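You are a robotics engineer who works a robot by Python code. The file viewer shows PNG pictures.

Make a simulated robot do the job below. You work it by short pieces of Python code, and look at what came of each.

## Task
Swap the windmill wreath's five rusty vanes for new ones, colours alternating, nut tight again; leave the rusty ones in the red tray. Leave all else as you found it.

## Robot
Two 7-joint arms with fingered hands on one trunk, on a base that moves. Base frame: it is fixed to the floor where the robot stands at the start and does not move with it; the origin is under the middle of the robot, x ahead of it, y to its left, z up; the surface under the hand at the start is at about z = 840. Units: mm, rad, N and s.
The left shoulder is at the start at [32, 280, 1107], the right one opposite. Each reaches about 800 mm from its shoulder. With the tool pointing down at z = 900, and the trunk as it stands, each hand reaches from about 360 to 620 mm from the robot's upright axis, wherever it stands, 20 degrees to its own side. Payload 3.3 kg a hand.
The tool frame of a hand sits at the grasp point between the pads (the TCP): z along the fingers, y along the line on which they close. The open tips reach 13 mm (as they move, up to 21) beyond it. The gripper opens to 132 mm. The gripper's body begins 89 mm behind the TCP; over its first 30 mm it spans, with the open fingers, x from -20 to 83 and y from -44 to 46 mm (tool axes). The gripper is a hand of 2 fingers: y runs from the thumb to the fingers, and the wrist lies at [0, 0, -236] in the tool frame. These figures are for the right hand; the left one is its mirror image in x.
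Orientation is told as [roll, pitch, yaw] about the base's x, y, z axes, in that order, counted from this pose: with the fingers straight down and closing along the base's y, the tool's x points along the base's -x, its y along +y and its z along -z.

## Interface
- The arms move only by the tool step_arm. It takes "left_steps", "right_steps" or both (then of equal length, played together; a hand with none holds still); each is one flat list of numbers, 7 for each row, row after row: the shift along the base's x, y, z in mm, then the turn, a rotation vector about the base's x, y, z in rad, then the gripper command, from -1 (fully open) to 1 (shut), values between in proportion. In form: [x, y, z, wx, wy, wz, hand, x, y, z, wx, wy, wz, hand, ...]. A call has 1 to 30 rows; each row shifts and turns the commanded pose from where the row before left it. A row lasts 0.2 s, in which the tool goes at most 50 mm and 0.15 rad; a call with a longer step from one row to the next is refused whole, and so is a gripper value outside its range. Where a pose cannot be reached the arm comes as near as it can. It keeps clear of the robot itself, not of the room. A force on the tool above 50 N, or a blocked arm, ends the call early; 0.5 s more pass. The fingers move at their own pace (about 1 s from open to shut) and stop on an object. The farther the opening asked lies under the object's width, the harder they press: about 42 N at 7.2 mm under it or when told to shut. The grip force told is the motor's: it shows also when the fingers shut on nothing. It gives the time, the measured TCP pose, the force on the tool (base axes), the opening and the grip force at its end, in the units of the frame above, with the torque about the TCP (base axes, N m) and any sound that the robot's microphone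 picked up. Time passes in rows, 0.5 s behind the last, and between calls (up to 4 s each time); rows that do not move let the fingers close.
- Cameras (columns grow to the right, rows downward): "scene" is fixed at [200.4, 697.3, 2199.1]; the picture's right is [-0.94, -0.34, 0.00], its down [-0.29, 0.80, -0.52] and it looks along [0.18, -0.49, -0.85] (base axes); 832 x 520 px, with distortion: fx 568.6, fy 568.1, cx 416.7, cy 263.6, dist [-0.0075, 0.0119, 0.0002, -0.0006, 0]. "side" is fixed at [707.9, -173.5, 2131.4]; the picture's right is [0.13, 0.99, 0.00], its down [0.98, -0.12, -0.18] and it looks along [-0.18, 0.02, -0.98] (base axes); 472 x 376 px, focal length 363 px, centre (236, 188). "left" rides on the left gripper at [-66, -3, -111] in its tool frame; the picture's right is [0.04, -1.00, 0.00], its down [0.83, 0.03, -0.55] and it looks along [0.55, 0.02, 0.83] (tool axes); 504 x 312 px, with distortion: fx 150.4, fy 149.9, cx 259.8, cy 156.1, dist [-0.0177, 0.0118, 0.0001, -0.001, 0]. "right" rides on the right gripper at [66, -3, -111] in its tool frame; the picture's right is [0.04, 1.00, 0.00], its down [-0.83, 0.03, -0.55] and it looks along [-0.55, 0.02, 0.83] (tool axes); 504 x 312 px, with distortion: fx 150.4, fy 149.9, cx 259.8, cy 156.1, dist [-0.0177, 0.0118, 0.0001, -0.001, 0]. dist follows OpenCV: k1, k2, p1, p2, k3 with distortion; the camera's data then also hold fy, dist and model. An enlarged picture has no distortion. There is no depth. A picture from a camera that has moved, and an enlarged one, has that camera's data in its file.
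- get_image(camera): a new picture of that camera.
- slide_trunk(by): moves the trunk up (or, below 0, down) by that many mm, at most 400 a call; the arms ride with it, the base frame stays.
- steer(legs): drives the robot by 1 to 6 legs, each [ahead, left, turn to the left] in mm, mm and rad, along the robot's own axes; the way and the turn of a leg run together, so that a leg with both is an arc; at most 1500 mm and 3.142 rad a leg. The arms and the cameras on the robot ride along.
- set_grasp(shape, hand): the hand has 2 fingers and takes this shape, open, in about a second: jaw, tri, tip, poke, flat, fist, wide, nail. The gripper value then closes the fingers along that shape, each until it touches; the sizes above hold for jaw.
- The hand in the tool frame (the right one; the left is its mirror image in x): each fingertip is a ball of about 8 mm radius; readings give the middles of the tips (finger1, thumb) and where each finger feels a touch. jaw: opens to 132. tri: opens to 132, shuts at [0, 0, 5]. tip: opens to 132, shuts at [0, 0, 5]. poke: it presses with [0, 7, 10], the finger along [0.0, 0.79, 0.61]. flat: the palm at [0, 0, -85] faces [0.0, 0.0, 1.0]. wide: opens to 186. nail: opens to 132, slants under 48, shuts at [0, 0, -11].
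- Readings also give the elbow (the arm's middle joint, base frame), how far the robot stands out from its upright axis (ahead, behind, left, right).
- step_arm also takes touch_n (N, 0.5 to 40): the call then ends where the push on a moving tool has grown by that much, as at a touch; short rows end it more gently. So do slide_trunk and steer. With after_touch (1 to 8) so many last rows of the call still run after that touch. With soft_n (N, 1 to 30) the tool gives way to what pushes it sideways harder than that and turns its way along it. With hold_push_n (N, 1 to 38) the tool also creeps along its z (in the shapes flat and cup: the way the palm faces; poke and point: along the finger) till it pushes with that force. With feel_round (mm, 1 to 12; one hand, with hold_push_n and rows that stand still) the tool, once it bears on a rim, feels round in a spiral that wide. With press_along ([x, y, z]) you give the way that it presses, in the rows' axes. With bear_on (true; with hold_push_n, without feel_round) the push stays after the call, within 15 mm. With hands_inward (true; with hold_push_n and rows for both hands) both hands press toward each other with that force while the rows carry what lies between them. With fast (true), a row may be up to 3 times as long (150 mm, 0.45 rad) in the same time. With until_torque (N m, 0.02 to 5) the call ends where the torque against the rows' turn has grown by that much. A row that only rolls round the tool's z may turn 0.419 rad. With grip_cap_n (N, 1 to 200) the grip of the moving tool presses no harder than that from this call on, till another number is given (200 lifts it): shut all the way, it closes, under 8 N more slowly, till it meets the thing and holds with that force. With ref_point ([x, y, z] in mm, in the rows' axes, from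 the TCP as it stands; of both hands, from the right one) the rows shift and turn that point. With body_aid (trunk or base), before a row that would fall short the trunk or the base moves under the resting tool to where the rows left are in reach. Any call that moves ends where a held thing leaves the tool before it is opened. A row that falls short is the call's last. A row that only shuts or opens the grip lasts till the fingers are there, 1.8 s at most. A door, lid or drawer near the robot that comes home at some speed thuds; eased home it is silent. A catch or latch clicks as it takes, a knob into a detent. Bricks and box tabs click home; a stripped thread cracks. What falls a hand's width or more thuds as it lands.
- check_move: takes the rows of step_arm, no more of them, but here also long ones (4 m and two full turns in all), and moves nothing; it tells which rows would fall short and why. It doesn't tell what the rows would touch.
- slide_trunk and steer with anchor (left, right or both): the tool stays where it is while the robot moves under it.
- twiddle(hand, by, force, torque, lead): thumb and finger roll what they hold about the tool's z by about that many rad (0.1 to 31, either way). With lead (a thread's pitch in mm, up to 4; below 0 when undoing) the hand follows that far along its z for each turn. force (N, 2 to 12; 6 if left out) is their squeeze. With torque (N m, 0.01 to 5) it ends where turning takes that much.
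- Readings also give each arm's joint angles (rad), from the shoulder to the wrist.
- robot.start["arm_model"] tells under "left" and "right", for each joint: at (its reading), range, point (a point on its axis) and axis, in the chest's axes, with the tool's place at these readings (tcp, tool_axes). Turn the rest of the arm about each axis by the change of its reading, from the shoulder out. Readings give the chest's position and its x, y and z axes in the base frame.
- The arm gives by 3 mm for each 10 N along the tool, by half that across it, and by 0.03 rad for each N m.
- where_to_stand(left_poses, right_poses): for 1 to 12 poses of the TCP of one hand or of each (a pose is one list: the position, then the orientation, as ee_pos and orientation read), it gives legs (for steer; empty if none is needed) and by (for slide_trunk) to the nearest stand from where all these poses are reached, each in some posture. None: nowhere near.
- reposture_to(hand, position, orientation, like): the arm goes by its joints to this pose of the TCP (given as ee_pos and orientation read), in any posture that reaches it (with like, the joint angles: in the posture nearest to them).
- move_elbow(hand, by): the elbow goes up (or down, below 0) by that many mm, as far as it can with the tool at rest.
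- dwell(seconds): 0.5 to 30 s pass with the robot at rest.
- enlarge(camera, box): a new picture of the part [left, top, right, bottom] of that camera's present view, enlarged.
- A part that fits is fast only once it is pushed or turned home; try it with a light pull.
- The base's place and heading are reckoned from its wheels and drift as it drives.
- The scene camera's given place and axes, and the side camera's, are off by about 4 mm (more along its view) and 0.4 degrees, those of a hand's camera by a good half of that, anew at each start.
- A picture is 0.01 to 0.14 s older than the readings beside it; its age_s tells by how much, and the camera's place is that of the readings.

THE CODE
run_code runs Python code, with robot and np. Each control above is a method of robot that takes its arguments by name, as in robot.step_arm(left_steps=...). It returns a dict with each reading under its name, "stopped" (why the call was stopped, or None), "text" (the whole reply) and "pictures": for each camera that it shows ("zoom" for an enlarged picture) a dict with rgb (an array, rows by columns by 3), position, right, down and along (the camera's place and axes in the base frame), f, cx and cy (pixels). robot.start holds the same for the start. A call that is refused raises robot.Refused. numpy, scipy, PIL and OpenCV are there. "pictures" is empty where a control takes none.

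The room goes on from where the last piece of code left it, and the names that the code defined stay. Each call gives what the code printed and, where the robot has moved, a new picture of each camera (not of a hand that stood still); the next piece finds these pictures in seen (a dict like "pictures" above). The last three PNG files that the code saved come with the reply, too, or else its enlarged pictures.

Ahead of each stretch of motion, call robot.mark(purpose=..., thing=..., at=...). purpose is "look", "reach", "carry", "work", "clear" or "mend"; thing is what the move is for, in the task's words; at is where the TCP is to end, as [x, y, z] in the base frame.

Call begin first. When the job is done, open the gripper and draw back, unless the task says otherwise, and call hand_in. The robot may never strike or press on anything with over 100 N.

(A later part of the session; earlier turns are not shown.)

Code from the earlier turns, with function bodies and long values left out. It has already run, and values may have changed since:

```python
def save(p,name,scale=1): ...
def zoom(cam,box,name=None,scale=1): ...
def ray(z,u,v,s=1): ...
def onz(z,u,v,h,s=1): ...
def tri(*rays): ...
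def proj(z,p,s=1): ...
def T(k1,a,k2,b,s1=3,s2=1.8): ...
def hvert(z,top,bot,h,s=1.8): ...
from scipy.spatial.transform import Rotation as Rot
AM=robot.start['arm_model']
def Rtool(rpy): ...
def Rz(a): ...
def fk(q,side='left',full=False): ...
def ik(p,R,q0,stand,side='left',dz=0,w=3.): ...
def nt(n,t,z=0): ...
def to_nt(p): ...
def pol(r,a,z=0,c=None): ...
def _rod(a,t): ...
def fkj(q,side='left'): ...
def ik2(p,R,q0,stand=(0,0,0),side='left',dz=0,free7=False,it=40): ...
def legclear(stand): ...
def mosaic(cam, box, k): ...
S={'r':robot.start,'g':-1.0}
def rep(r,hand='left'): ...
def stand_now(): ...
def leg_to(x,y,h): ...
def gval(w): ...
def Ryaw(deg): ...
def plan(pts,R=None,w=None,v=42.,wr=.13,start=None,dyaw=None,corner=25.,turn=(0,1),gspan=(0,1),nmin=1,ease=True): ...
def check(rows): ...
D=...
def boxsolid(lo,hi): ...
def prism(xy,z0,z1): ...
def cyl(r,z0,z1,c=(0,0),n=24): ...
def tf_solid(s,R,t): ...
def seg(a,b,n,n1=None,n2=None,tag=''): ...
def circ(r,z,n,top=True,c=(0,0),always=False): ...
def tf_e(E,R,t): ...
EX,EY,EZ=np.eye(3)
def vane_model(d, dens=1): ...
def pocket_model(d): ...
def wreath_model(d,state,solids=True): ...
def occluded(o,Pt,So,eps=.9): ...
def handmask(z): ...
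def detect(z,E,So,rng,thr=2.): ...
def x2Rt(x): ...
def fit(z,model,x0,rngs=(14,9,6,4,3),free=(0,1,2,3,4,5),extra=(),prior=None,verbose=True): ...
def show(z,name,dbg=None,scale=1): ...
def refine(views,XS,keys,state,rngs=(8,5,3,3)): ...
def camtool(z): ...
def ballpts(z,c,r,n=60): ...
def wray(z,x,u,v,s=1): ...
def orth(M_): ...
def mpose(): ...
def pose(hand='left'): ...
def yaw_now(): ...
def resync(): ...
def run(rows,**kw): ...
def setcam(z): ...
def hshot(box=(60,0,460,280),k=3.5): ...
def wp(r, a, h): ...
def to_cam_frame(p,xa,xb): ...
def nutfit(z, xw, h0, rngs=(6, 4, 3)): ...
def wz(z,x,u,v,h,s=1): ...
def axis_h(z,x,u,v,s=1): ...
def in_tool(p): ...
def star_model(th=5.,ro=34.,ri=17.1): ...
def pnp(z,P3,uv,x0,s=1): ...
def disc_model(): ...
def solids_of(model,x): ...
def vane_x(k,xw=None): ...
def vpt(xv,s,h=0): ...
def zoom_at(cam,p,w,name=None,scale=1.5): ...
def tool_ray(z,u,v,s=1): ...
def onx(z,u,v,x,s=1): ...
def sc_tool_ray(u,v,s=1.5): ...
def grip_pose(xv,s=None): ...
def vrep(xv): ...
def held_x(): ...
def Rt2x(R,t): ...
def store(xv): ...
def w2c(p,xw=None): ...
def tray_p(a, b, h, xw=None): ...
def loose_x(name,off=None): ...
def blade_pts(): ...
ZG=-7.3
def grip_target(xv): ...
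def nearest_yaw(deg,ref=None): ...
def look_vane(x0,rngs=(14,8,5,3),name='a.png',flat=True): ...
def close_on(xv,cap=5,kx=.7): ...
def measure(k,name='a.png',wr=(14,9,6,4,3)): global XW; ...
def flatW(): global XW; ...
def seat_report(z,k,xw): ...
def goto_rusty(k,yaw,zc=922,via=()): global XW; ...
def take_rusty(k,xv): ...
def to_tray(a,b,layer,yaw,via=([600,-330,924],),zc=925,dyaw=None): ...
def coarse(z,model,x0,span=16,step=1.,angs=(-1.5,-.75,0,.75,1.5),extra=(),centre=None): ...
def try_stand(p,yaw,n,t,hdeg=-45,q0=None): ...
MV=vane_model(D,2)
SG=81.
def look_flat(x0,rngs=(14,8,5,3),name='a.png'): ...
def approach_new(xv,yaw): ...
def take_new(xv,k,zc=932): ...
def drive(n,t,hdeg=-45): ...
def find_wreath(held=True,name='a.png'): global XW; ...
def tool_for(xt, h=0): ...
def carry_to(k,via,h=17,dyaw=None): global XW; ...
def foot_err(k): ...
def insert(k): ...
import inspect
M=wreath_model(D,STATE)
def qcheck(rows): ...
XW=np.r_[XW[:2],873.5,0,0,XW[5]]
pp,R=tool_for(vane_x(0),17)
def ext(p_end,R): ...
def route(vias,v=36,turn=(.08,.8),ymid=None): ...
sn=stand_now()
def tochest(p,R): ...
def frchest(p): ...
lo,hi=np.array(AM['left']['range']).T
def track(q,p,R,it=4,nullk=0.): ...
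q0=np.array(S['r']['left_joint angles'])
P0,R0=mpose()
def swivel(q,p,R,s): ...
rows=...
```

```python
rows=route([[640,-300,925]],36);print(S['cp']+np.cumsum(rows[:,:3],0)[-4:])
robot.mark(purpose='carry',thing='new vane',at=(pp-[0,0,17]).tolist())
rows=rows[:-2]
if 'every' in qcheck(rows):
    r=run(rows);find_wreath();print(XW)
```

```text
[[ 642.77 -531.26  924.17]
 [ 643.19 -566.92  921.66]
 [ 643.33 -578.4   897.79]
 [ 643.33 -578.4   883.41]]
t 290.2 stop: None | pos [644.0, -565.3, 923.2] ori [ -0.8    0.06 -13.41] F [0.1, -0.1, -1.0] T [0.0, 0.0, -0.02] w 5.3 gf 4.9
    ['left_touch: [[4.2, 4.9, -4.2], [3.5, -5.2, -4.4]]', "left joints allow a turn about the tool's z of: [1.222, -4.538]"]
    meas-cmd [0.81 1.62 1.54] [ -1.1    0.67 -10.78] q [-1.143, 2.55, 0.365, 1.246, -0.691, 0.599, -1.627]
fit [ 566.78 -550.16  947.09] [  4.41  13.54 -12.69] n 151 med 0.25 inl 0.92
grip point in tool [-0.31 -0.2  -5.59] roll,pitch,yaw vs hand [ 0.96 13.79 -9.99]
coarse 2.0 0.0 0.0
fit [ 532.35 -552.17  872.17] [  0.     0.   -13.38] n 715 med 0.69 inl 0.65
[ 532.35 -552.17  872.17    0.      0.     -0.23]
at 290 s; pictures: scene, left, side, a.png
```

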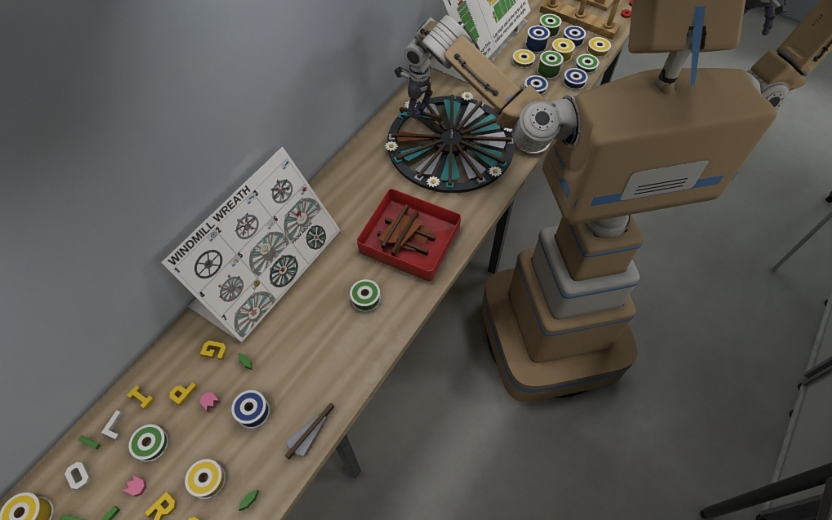

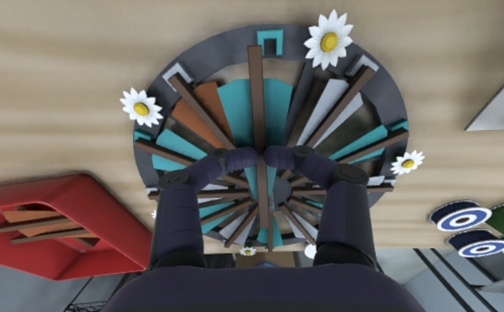

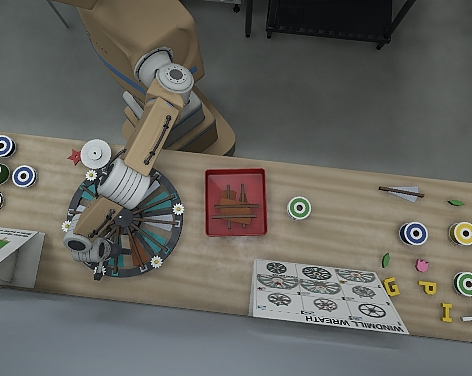

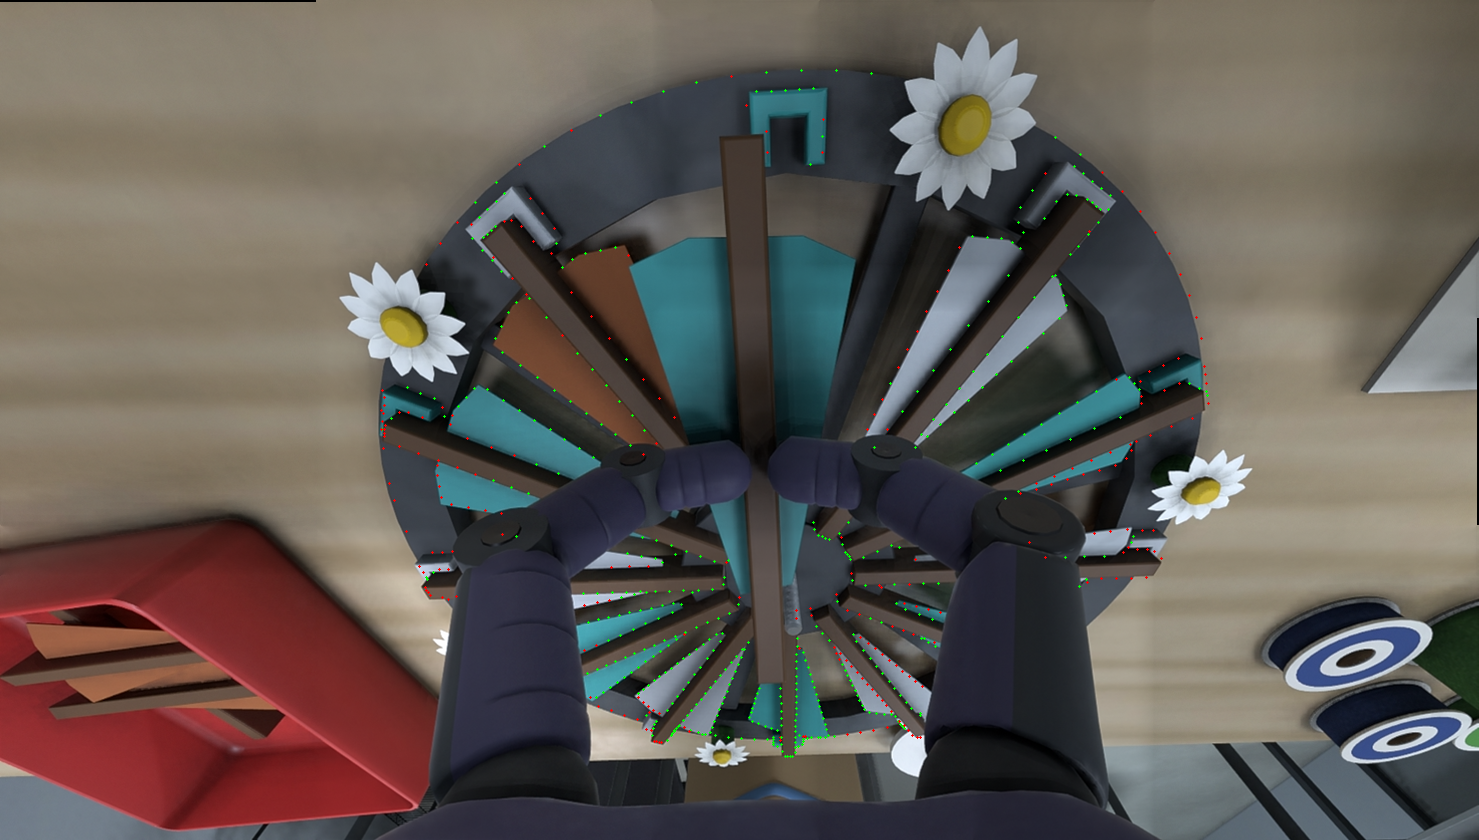

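```python
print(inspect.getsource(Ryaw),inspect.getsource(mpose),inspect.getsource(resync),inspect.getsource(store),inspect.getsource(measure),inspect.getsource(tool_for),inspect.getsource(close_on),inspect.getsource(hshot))
import types
used={}
for n_,f_ in list(globals().items()):
    if isinstance(f_,types.FunctionType) and f_.__globals__ is globals():
        def names(c):
            s_=set(c.co_names)
            for k_ in c.co_consts:
                if isinstance(k_,types.CodeType): s_|=names(k_)
            return s_
        for g_ in names(f_.__code__):
            if g_ in globals() and not isinstance(globals()[g_],(types.FunctionType,types.ModuleType)): used.setdefault(g_,[]).append(n_)
print({k:v[:4] for k,v in used.items()})
print(S['r']['text'])
```

```text
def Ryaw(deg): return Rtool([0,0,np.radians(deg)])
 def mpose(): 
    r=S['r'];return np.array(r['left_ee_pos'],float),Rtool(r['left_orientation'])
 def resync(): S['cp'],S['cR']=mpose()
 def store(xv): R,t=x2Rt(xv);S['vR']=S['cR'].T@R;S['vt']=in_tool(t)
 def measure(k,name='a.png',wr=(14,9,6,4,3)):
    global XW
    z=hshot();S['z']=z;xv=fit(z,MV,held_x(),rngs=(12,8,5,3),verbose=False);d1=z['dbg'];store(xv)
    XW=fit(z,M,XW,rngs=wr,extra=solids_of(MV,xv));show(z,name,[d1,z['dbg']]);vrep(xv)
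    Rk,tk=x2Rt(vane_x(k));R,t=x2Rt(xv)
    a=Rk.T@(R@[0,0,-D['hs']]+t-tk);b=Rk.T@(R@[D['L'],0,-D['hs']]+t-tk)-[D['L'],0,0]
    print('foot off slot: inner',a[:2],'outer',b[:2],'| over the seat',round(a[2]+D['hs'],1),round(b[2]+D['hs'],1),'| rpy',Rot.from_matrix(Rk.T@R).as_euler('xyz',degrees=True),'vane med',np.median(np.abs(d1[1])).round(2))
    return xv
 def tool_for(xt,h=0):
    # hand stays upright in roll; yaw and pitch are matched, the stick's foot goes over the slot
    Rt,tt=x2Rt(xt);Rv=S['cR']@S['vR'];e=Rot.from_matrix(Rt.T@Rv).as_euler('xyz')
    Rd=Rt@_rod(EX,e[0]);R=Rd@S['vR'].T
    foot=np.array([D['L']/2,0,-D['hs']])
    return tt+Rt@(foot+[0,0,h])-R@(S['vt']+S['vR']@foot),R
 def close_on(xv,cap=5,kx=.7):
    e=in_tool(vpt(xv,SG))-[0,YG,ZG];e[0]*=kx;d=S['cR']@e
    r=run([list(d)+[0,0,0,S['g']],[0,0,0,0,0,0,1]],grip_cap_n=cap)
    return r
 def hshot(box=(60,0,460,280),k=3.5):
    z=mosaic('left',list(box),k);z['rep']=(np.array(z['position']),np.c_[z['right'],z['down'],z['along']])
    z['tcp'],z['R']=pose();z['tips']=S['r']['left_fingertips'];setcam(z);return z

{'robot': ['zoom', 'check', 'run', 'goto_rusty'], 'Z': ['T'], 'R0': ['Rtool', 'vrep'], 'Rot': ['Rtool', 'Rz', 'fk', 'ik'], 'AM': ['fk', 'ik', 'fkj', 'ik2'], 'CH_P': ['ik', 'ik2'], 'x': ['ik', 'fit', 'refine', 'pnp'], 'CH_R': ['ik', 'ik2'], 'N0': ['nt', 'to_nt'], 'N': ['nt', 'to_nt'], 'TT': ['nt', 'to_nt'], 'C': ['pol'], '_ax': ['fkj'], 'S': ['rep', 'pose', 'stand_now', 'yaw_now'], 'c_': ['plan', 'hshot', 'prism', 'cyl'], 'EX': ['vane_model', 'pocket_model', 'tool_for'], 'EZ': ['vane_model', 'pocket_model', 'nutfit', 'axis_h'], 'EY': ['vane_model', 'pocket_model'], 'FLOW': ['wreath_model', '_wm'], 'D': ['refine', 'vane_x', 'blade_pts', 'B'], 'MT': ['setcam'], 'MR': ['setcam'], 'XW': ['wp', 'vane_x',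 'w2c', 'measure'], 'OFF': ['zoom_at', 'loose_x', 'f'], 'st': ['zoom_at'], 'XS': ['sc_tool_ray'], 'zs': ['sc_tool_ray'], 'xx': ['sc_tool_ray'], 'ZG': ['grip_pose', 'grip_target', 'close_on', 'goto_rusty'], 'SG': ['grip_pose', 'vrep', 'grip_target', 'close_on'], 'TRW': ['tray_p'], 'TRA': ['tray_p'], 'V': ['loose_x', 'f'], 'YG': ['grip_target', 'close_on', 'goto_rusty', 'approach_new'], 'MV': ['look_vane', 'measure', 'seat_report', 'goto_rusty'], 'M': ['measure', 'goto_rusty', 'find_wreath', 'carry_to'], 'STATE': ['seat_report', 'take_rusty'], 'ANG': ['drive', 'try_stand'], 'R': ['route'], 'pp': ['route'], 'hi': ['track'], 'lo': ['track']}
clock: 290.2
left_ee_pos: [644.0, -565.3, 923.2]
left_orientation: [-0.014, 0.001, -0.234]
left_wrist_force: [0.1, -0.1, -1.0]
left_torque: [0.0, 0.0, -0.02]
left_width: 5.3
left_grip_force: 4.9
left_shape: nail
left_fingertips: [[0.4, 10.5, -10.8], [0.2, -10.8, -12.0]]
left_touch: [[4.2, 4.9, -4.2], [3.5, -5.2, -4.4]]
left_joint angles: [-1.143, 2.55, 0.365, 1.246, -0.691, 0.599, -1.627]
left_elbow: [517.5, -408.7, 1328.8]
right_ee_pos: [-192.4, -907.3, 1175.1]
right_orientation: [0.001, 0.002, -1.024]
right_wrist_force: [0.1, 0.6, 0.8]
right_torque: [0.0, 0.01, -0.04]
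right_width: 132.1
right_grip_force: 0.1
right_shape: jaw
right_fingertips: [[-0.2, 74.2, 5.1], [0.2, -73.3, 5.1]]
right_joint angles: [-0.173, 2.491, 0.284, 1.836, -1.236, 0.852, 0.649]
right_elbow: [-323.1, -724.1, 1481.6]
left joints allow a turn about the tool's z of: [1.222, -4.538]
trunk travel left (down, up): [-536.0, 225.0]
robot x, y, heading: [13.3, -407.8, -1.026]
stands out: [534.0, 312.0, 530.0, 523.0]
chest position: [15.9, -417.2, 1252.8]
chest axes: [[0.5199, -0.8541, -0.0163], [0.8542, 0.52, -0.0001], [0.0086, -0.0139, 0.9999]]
at 290 s; pictures: none, as the robot has not moved
```

```python
R0=np.diag([-1.,1,-1]);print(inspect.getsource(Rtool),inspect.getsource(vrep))
print('meas-cmd',np.degrees(Rot.from_matrix(mpose()[1]@S['cR'].T).as_rotvec()),mpose()[0]-S['cp'])
z=zoom_at('scene',np.r_[XW[:2],860],170,'b.png')
z=zoom_at('side',tray_p(0,0,0),80,'c.png')
find_wreath();x_=fit(S['z'],M,XW,rngs=(5,4,3,3),extra=solids_of(MV,held_x()));show(S['z'],'a.png')
```

```text
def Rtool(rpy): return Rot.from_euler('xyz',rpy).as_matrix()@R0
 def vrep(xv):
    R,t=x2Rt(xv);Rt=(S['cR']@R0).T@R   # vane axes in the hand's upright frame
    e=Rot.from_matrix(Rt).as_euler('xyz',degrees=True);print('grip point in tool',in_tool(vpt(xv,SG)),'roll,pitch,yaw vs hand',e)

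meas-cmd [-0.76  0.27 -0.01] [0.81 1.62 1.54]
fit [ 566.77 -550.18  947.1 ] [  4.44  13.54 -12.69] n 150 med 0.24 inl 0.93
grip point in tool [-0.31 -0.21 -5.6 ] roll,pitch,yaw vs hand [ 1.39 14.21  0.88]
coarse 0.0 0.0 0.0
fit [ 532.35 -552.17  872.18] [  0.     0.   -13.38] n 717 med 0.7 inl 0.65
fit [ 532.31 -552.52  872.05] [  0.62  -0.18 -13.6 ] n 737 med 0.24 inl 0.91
at 290 s; pictures: b.png, c.png, a.png
```

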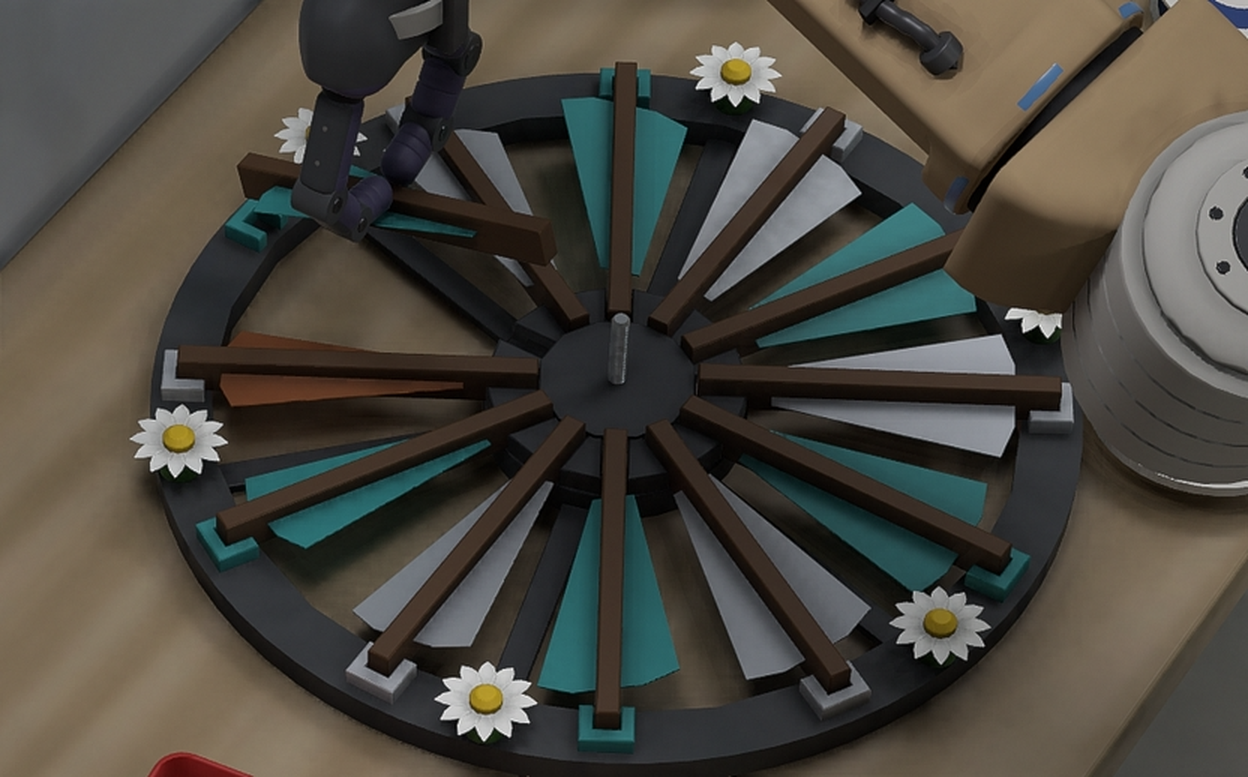

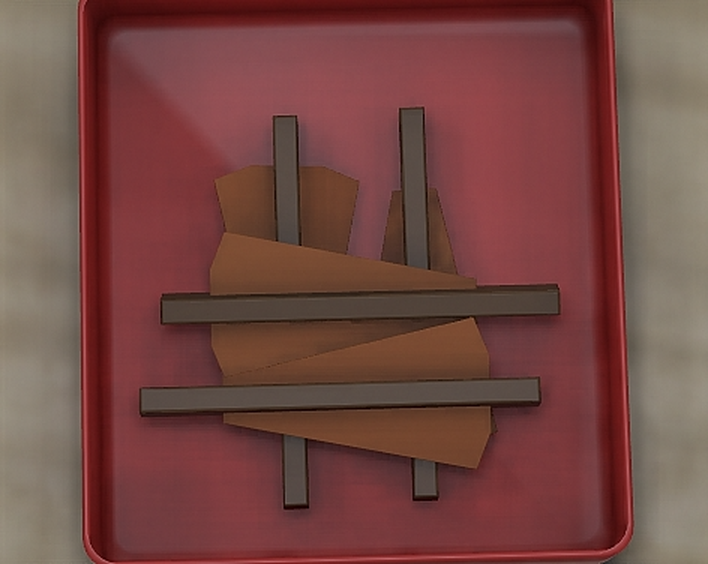

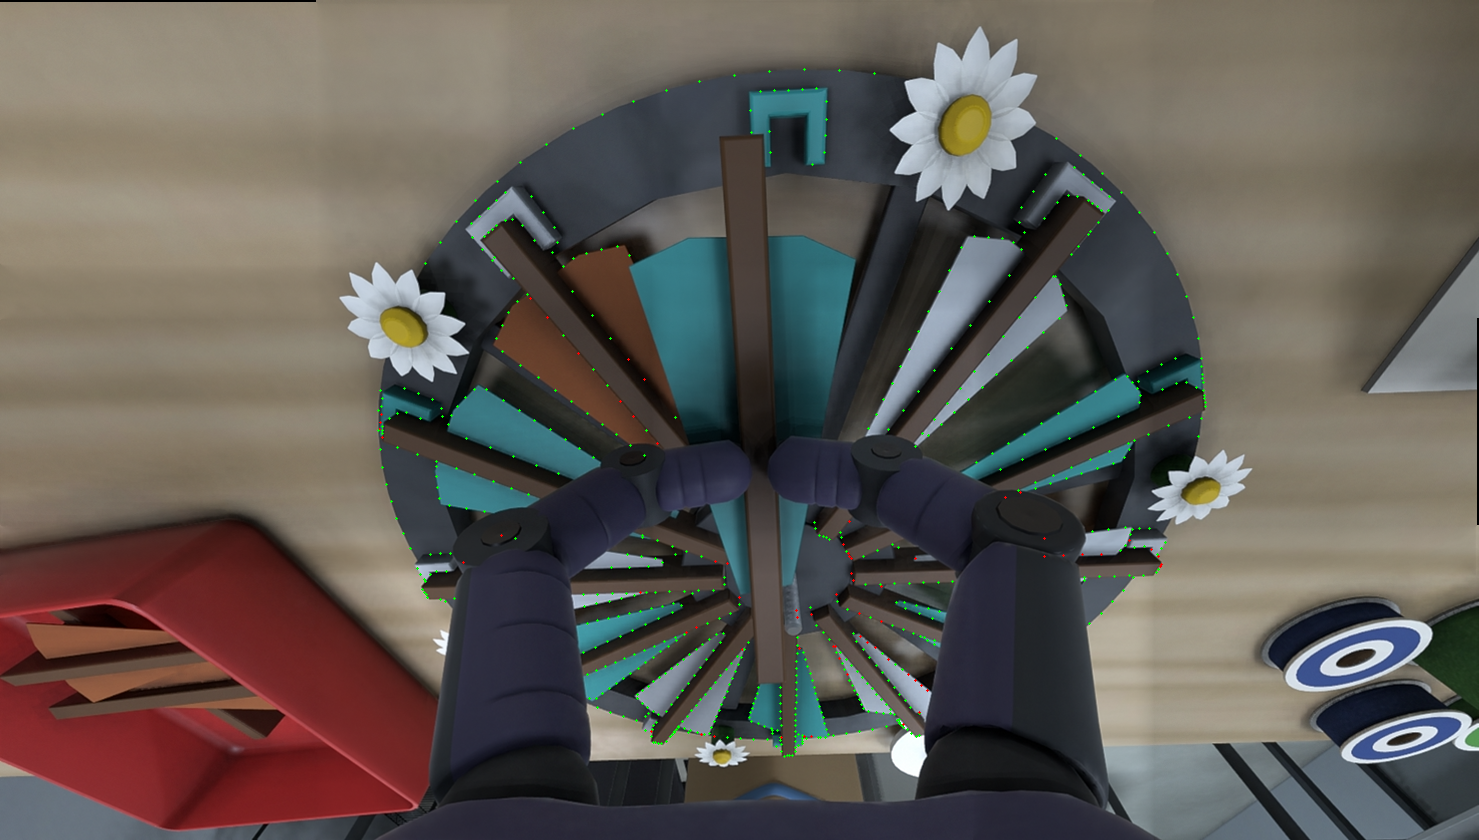

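```python
XW=np.r_[x_[:2],873.,0,0,x_[5]]
pp,R=tool_for(vane_x(0),17);print(pp,np.degrees(Rot.from_matrix(R@R0.T).as_euler('xyz')))
rows=plan([pp+[0,0,22],pp],R,corner=12,v=14,turn=(0,.6),wr=.09)
print(len(rows));check(np.r_[rows,[[0,0,-20,0,0,0,1]]])
for dy in (-10,-20,-30): print(dy,qcheck(np.r_[rows,[[0,0,-20,0,0,0,1],[0,dy,0,0,0,0,1]]]))
q=np.array(S['r']['left_joint angles'])
for h in (17,0):
    qq=q.copy()
    for i in range(20): qq=track(qq,pp+[0,0,h-17],R,3,.3)
    pc,Rc=tochest(pp+[0,0,h-17],R);print(h,qq.round(2),np.linalg.norm(fkj(qq)[0]-pc))
```

```text
[ 645.31 -580.06  884.49] [  0.22 -14.2  -14.51]
7
check 8 left hand would fall short: row 5, 6, 8 (row 5: joint 1, 2 at its end (1 is at the shoulder); short by 6.0 mm and 0.0 rad; another posture of the arm reaches the last pose; with body_aid the robot looks for a place from which the rows are in reach)
left fingertips at the last pose, as now bent (base frame): [[645.0, -570.0, 876.0], [639.0, -591.0, 877.0]]
-10 left hand would fall short: row 5, 6, 8, 9 (row 5: joint 1, 2 at its end (1 is at the shoulder); short by 6.0 mm and 0.0 rad; another posture of the arm reaches the last 
-20 left hand would fall short: row 5, 6, 8, 9 (row 5: joint 1, 2 at its end (1 is at the shoulder); short by 6.0 mm and 0.0 rad; another posture of the arm reaches the last 
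-30 left hand would fall short: row 5, 6, 8, 9 (row 5: joint 1, 2 at its end (1 is at the shoulder); short by 6.0 mm and 0.0 rad; another posture of the arm reaches the last 
17 [-1.15  2.56  0.45  1.44 -0.69  0.14 -1.5 ] 35.63638889233509
0 [-1.15  2.57  0.42  1.42 -0.64  0.13 -1.48] 56.77226595935809
at 290 s; pictures: scene, side
```

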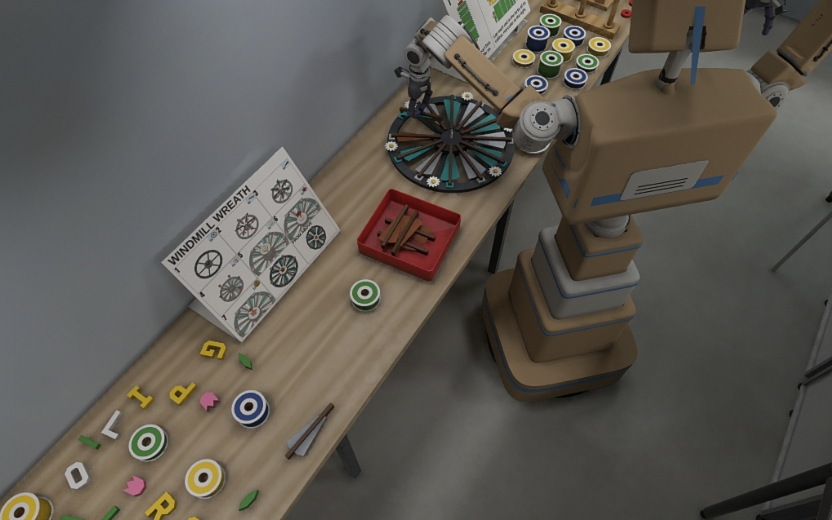

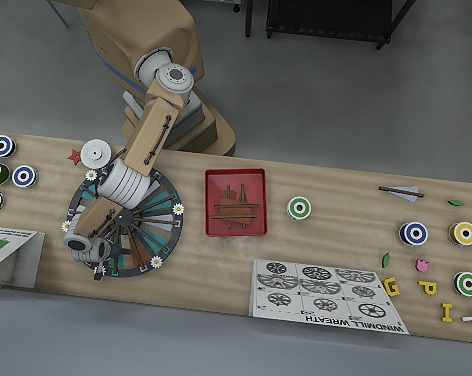

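```python
qf=np.array(S['r']['left_joint angles']);sn=stand_now()
def tst(p_,R_,sn_,dz,q0_=qf,hs=(55,0)):
    o=[]
    for h in hs:
        q_,e_,m_=ik2(np.array(p_)+[0,0,h],R_,q0_,sn_,dz=dz,it=60);o.append('%s e%.0f m%.2f'%(np.round(q_,2).tolist(),e_,m_))
    return ' | '.join(o)
k1=vpt(vane_x(1),SG)+[0,0,ZG];tr=tray_p(-38,0,0);tr[2]=873
for dz in (100,60,20,-20):
    print('dz',dz)
    print('  k0',tst(pp-[0,0,17],R,sn,dz))
    print('  k1',tst(k1,Ryaw(16.7),sn,dz))
    print('  tray',tst(tr,Ryaw(84.6),sn,dz))
    print('  tray',tst(tr,Ryaw(-95.4),sn,dz))
    print('  hub',tst([XW[0],XW[1],881],Ryaw(61.7),sn,dz))
```

```text
dz 100
  k0 [-0.99, 2.44, 0.61, 1.52, -0.98, 0.17, -1.61] e0 m0.12 | [-1.12, 2.47, 0.56, 1.48, -0.83, 0.12, -1.57] e0 m0.03
  k1 [-0.93, 2.35, 0.48, 1.42, -0.97, 0.49, -1.26] e0 m0.21 | [-1.06, 2.39, 0.4, 1.4, -0.77, 0.45, -1.18] e0 m0.09
  tray [-1.15, 0.5, 1.32, 2.21, -1.47, -0.29, -1.08] e116 m0.00 | [-1.15, 0.62, 1.19, 2.13, -1.47, -0.33, -1.01] e71 m0.00
  tray [1.3, 2.33, -0.88, 2.51, -1.47, 0.4, -3.0] e258 m0.00 | [-1.15, 2.53, -1.36, 1.91, 1.03, 0.33, -3.0] e154 m0.00
  hub [-0.86, 2.41, 0.64, 1.83, -1.02, 0.34, -0.07] e0 m0.16 | [-1.01, 2.42, 0.61, 1.79, -0.9, 0.24, -0.07] e0 m0.14
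dz 60
  k0 [-0.89, 2.45, 0.6, 1.53, -1.04, 0.24, -1.62] e0 m0.11 | [-1.03, 2.44, 0.61, 1.52, -0.95, 0.15, -1.6] e0 m0.12
  k1 [-0.82, 2.38, 0.44, 1.43, -1.03, 0.56, -1.28] e0 m0.18 | [-0.96, 2.36, 0.46, 1.42, -0.92, 0.47, -1.24] e0 m0.19
  tray [0.94, 2.54, -1.29, 2.36, -1.07, 0.28, -0.67] e0 m0.03 | [-1.15, 0.54, 1.28, 2.18, -1.47, -0.3, -1.06] e104 m0.00
  tray [1.39, 2.16, -0.72, 2.51, -1.47, 0.46, -3.0] e173 m0.00 | [1.57, 2.16, -0.9, 2.51, -1.47, 0.41, -3.0] e339 m0.00
  hub [-0.76, 2.42, 0.64, 1.83, -1.08, 0.43, -0.09] e0 m0.15 | [-0.91, 2.41, 0.64, 1.82, -0.99, 0.31, -0.07] e0 m0.16
dz 20
  k0 [-0.79, 2.48, 0.58, 1.52, -1.09, 0.33, -1.65] e0 m0.09 | [-0.92, 2.45, 0.6, 1.53, -1.02, 0.21, -1.62] e0 m0.12
  k1 [-0.72, 2.43, 0.4, 1.41, -1.08, 0.65, -1.31] e0 m0.14 | [-0.86, 2.37, 0.45, 1.43, -1.01, 0.53, -1.27] e0 m0.20
  tray [1.04, 2.57, -1.1, 2.35, -1.29, 0.42, -0.68] e0 m0.00 | [0.95, 2.51, -1.35, 2.36, -1.04, 0.22, -0.67] e0 m0.06
  tray [1.32, 2.19, -0.65, 2.51, -1.47, 0.48, -3.0] e160 m0.00 | [1.21, 2.36, -0.76, 2.51, -1.47, 0.47, -3.0] e252 m0.00
  hub [-0.66, 2.45, 0.64, 1.8, -1.13, 0.54, -0.11] e0 m0.12 | [-0.8, 2.41, 0.64, 1.83, -1.05, 0.4, -0.08] e0 m0.15
dz -20
  k0 [-0.7, 2.52, 0.56, 1.48, -1.14, 0.42, -1.69] e0 m0.05 | [-0.82, 2.47, 0.59, 1.53, -1.07, 0.29, -1.64] e0 m0.10
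  k1 [-0.64, 2.49, 0.34, 1.37, -1.11, 0.76, -1.35] e0 m0.08 | [-0.76, 2.41, 0.41, 1.42, -1.06, 0.61, -1.3] e0 m0.16
  tray [1.07, 2.57, -0.92, 2.3, -1.47, 0.55, -0.72] e5 m0.00 | [0.99, 2.57, -1.18, 2.36, -1.19, 0.37, -0.67] e0 m0.00
  tray [1.06, 2.41, -0.53, 2.51, -1.47, 0.59, -3.0] e157 m0.00 | [1.09, 2.39, -0.6, 2.51, -1.47, 0.56, -3.0] e229 m0.00
  hub [-0.55, 2.5, 0.59, 1.76, -1.15, 0.66, -0.15] e0 m0.06 | [-0.69, 2.43, 0.64, 1.82, -1.11, 0.5, -0.1] e0 m0.13
at 290 s; pictures: none, as the robot has not moved
```

```python
robot.mark(purpose='mend',thing='new vane',at=S['cp'].tolist())
r=rep(robot.slide_trunk(by=-70,anchor='left'));print(r['left_joint angles'],r['chest position']);resync()
find_wreath();x_=fit(S['z'],M,XW,rngs=(5,4,3,3),extra=solids_of(MV,held_x()));show(S['z'],'a.png')
XW=np.r_[x_[:3],0,0,x_[5]]
pp,R=tool_for(vane_x(0),17);print(pp,np.degrees(Rot.from_matrix(R@R0.T).as_euler('xyz')))
rows=plan([pp+[0,0,22],pp],R,corner=12,v=14,turn=(0,.6),wr=.09)
print(len(rows));check(np.r_[rows,[[0,0,-20,0,0,0,1]]])
```

```text
t 291.8 stop: None | pos [642.5, -566.6, 923.6] ori [ -0.4    0.23 -13.41] F [-0.4, 0.2, -0.6] T [0.01, 0.02, 0.02] w 4.3 gf 5.1
    ['left_touch: [[2.8, 4.6, -3.9], [3.3, -5.5, -3.6]]']
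[-0.96, 2.553, 0.374, 1.278, -0.852, 0.684, -1.698] [16.2, -419.3, 1183.8]
fit [ 567.58 -547.14  951.12] [ -2.87  17.4  -13.37] n 157 med 0.15 inl 0.95
grip point in tool [-0.36  0.22 -4.9 ] roll,pitch,yaw vs hand [-6.59 16.   -0.84]
coarse -2.0 0.0 0.0
fit [ 531.08 -551.96  874.35] [  0.     0.   -13.56] n 747 med 0.29 inl 0.92
fit [ 531.12 -551.92  874.41] [ -0.02   0.06 -13.55] n 745 med 0.24 inl 0.91
[ 644.55 -577.41  886.48] [ -0.68 -15.99 -12.55]
7
check 8 every row is in reach
left fingertips at the last pose, as now bent (base frame): [[645.0, -566.0, 877.0], [640.0, -587.0, 878.0]]
at 292 s; pictures: scene, right, side, a.png
```

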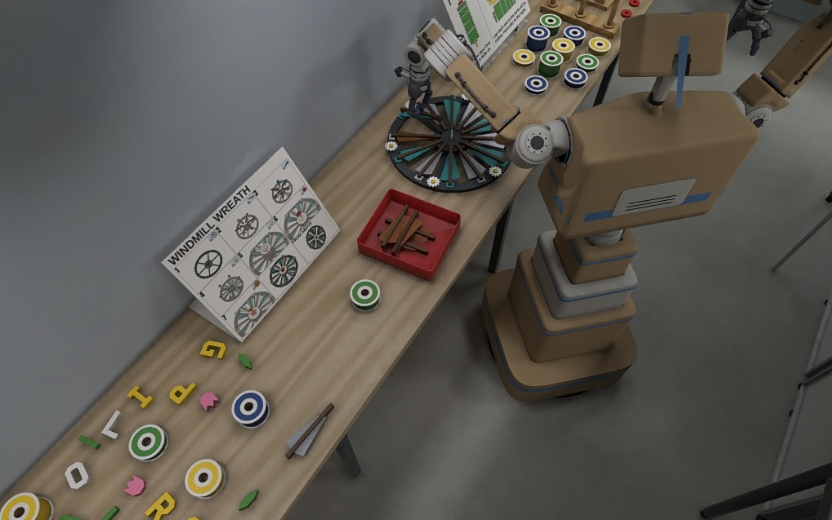

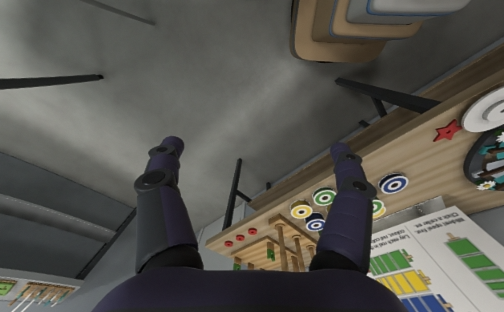

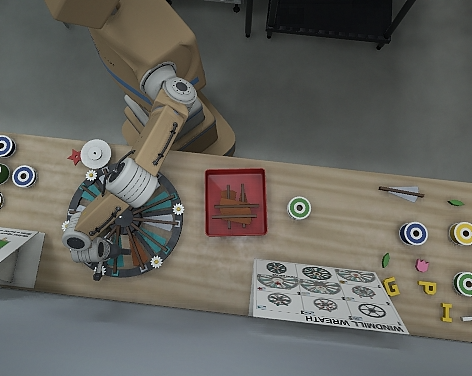

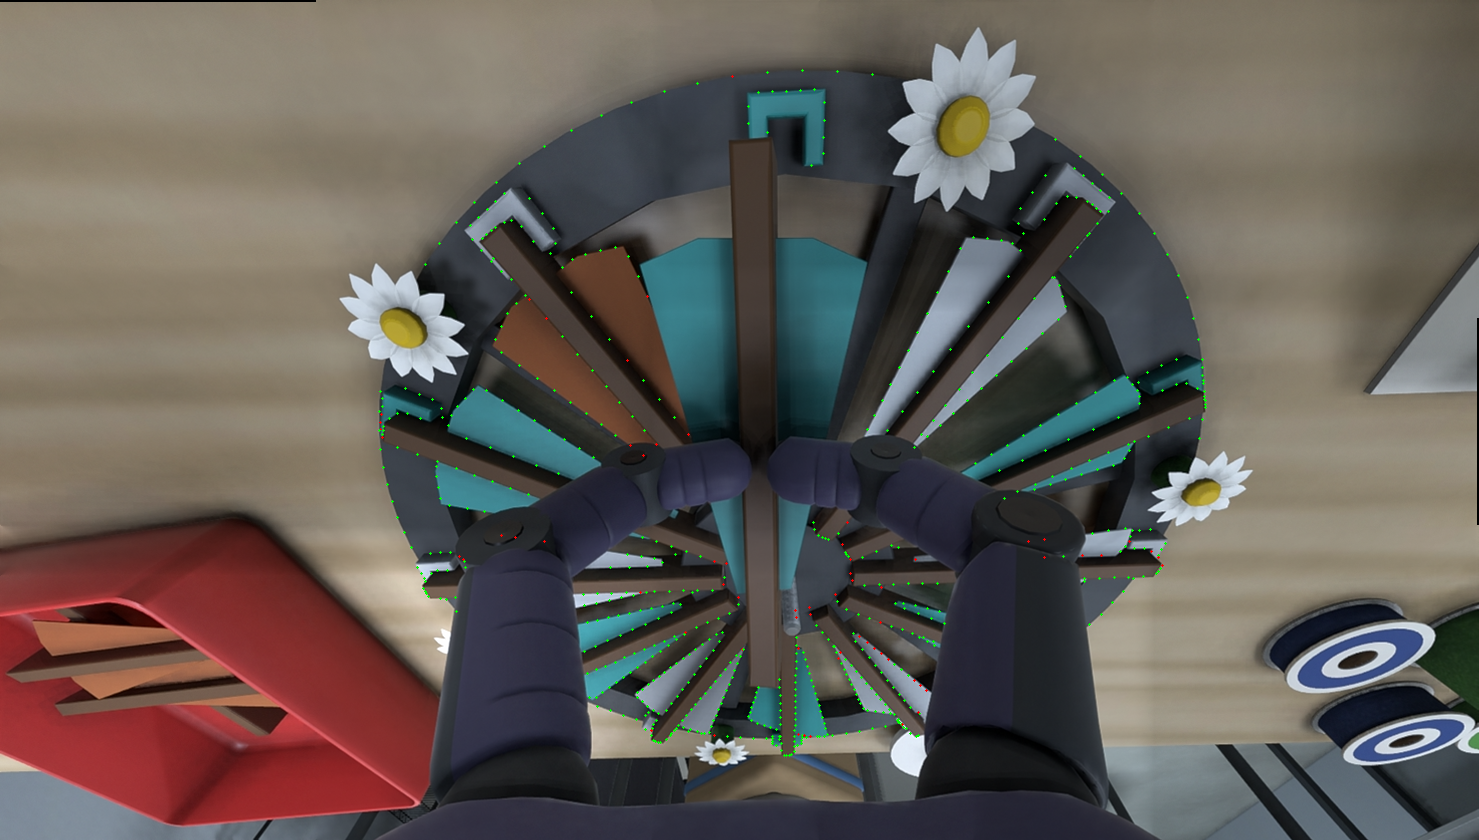

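```python
def tool_for2(xt,h=0,kroll=1.):
    Rt,tt=x2Rt(xt);Rv=S['cR']@S['vR'];e=Rot.from_matrix(Rt.T@Rv).as_euler('xyz')
    Rd=Rt@_rod(EX,e[0]*(1-kroll));R=Rd@S['vR'].T
    foot=np.array([D['L']/2,0,-D['hs']])
    return tt+Rt@(foot+[0,0,h])-R@(S['vt']+S['vR']@foot),R
pp,R=tool_for2(vane_x(0),14,.7);print(pp,np.degrees(Rot.from_matrix(R@R0.T).as_euler('xyz')))
rows=plan([pp+[0,0,20],pp],R,corner=12,v=9,turn=(0,.7),wr=.06)
t=qcheck(np.r_[rows,[[0,0,-18,0,0,0,1]]]);print(len(rows),t)
if 'every' in t:
    robot.mark(purpose='carry',thing='new vane',at=(pp-[0,0,14]).tolist())
    run(rows);measure(0)
```

```text
[ 644.3  -578.41  883.59] [  4.42 -16.02 -13.96]
9 every row is in reach
t 294.0 stop: None | pos [644.7, -577.5, 882.1] ori [  4.18 -16.1  -14.09] F [0.3, -0.9, -0.7] T [0.0, 0.03, 0.04] w 3.8 gf 4.3
    ['left_touch: [[3.4, 4.7, -3.7], [3.1, -5.4, -4.2]]', "left joints allow a turn about the tool's z of: [1.396, -4.538]"]
    meas-cmd [ 0.4   0.91 -1.49] [-0.24 -0.02 -0.2 ] q [-1.051, 2.552, 0.524, 1.51, -0.929, 0.168, -1.508]
fit [ 531.22 -552.09  875.84] [  0.23   0.05 -13.51] n 494 med 0.26 inl 0.84
grip point in tool [-0.25  0.23 -4.19] roll,pitch,yaw vs hand [-6.6  21.56 -0.96]
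foot off slot: inner [-1.3  -0.27] outer [-2.01  0.43] | over the seat 19.8 5.0 | rpy [-2.27  5.45  0.26] vane med 0.17
at 294 s; pictures: scene, left, side, a.png
```

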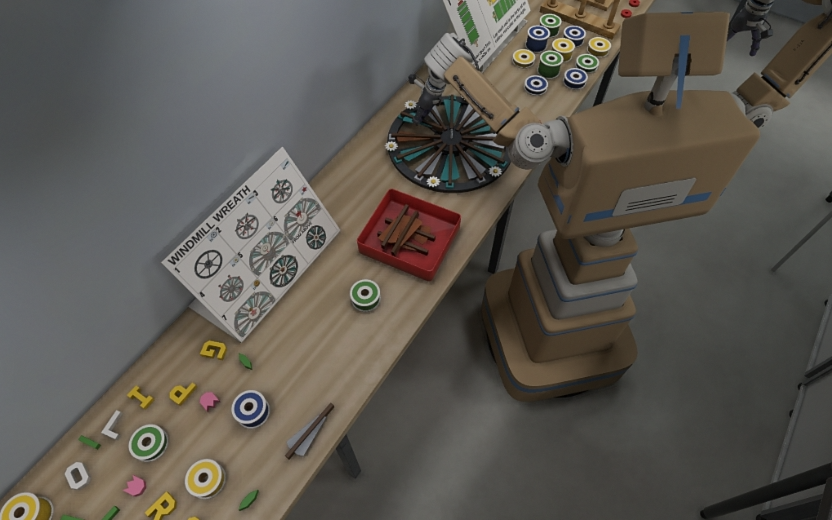

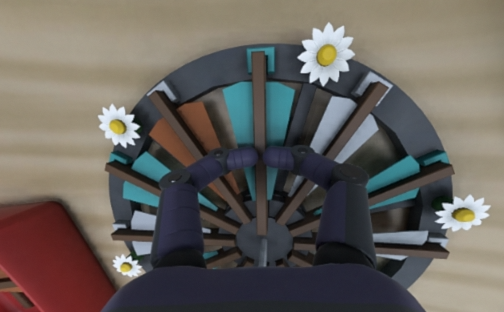

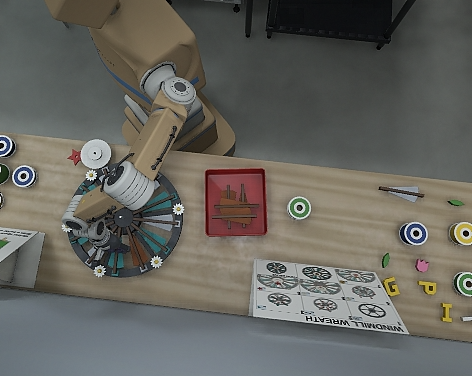

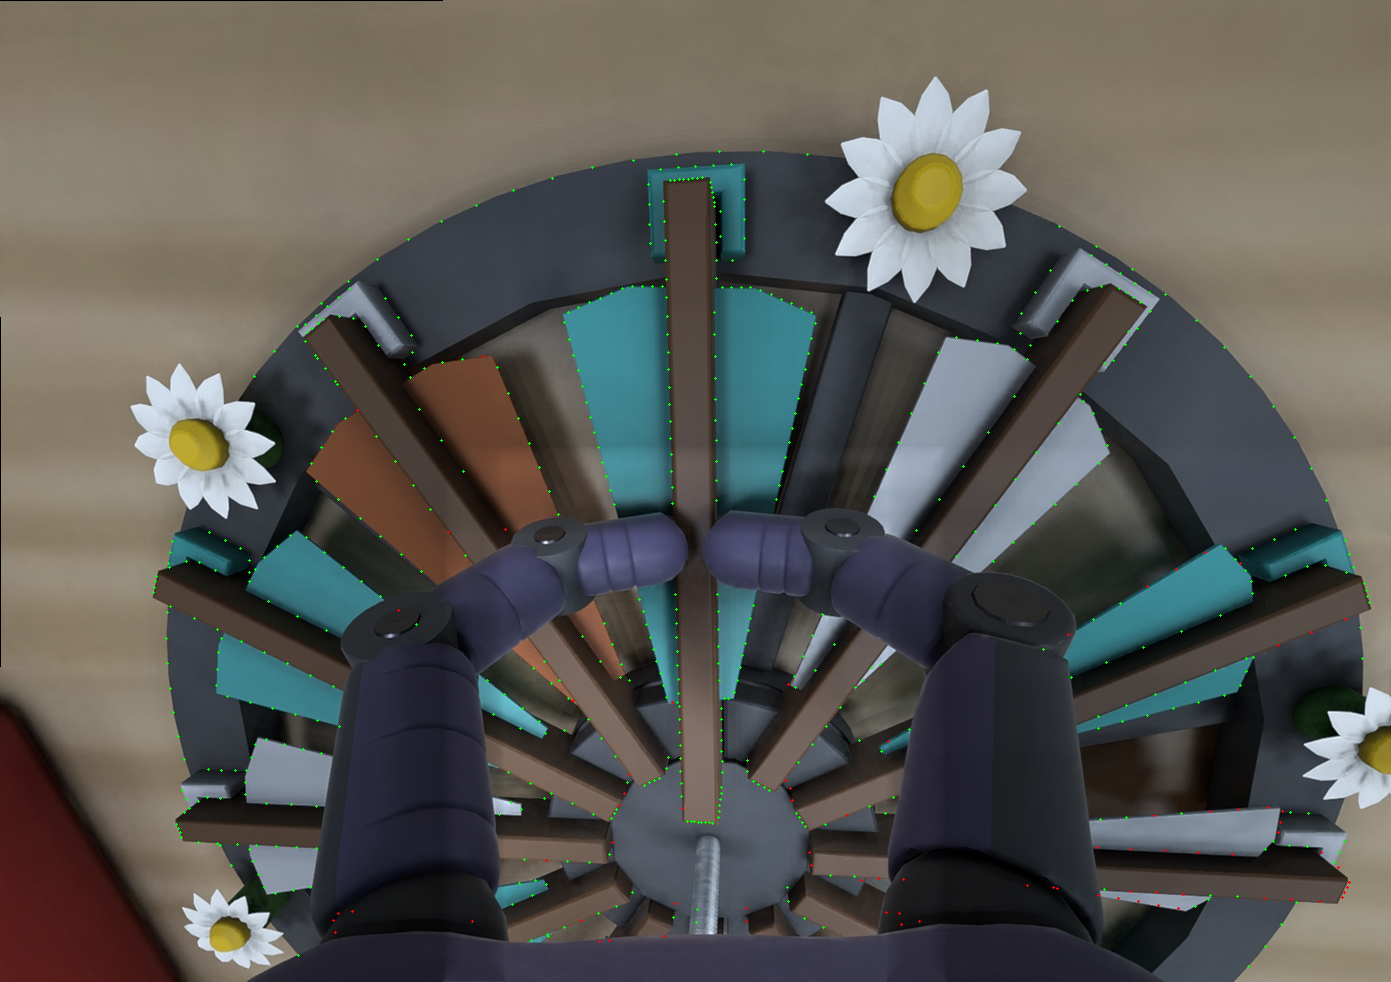

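```python
c=x2Rt(vane_x(0))[0]@np.array([.7,-.3,0])
r=run([[c[0],c[1],-2.4,0,0,0,1]]+[[0,0,-2.7,0,0,0,1]]*4,touch_n=2);xv=measure(0,wr=(8,5,3))
```

```text
t 295.3 stop: None | pos [646.7, -578.2, 871.3] ori [  4.18 -16.1  -14.09] F [-0.6, -0.5, 0.8] T [0.0, 0.0, 0.0] w 3.9 gf 4.8
    ['left_touch: [[2.7, 5.6, -4.0], [3.4, -4.2, -3.9]]', "left joints allow a turn about the tool's z of: [1.396, -4.538]"]
    meas-cmd [1.78 0.67 0.91] [-0.24 -0.02 -0.2 ] q [-1.082, 2.555, 0.522, 1.494, -0.908, 0.155, -1.506]
fit [ 530.74 -552.27  873.85] [  0.19   0.09 -13.5 ] n 457 med 0.29 inl 0.85
grip point in tool [-0.36  0.17 -4.59] roll,pitch,yaw vs hand [-5.9  17.62 -0.71]
foot off slot: inner [ 0.67 -0.13] outer [0.61 0.41] | over the seat 3.4 -0.6 | rpy [-1.62  1.47  0.2 ] vane med 0.19
at 295 s; pictures: scene, left, side, a.png
```

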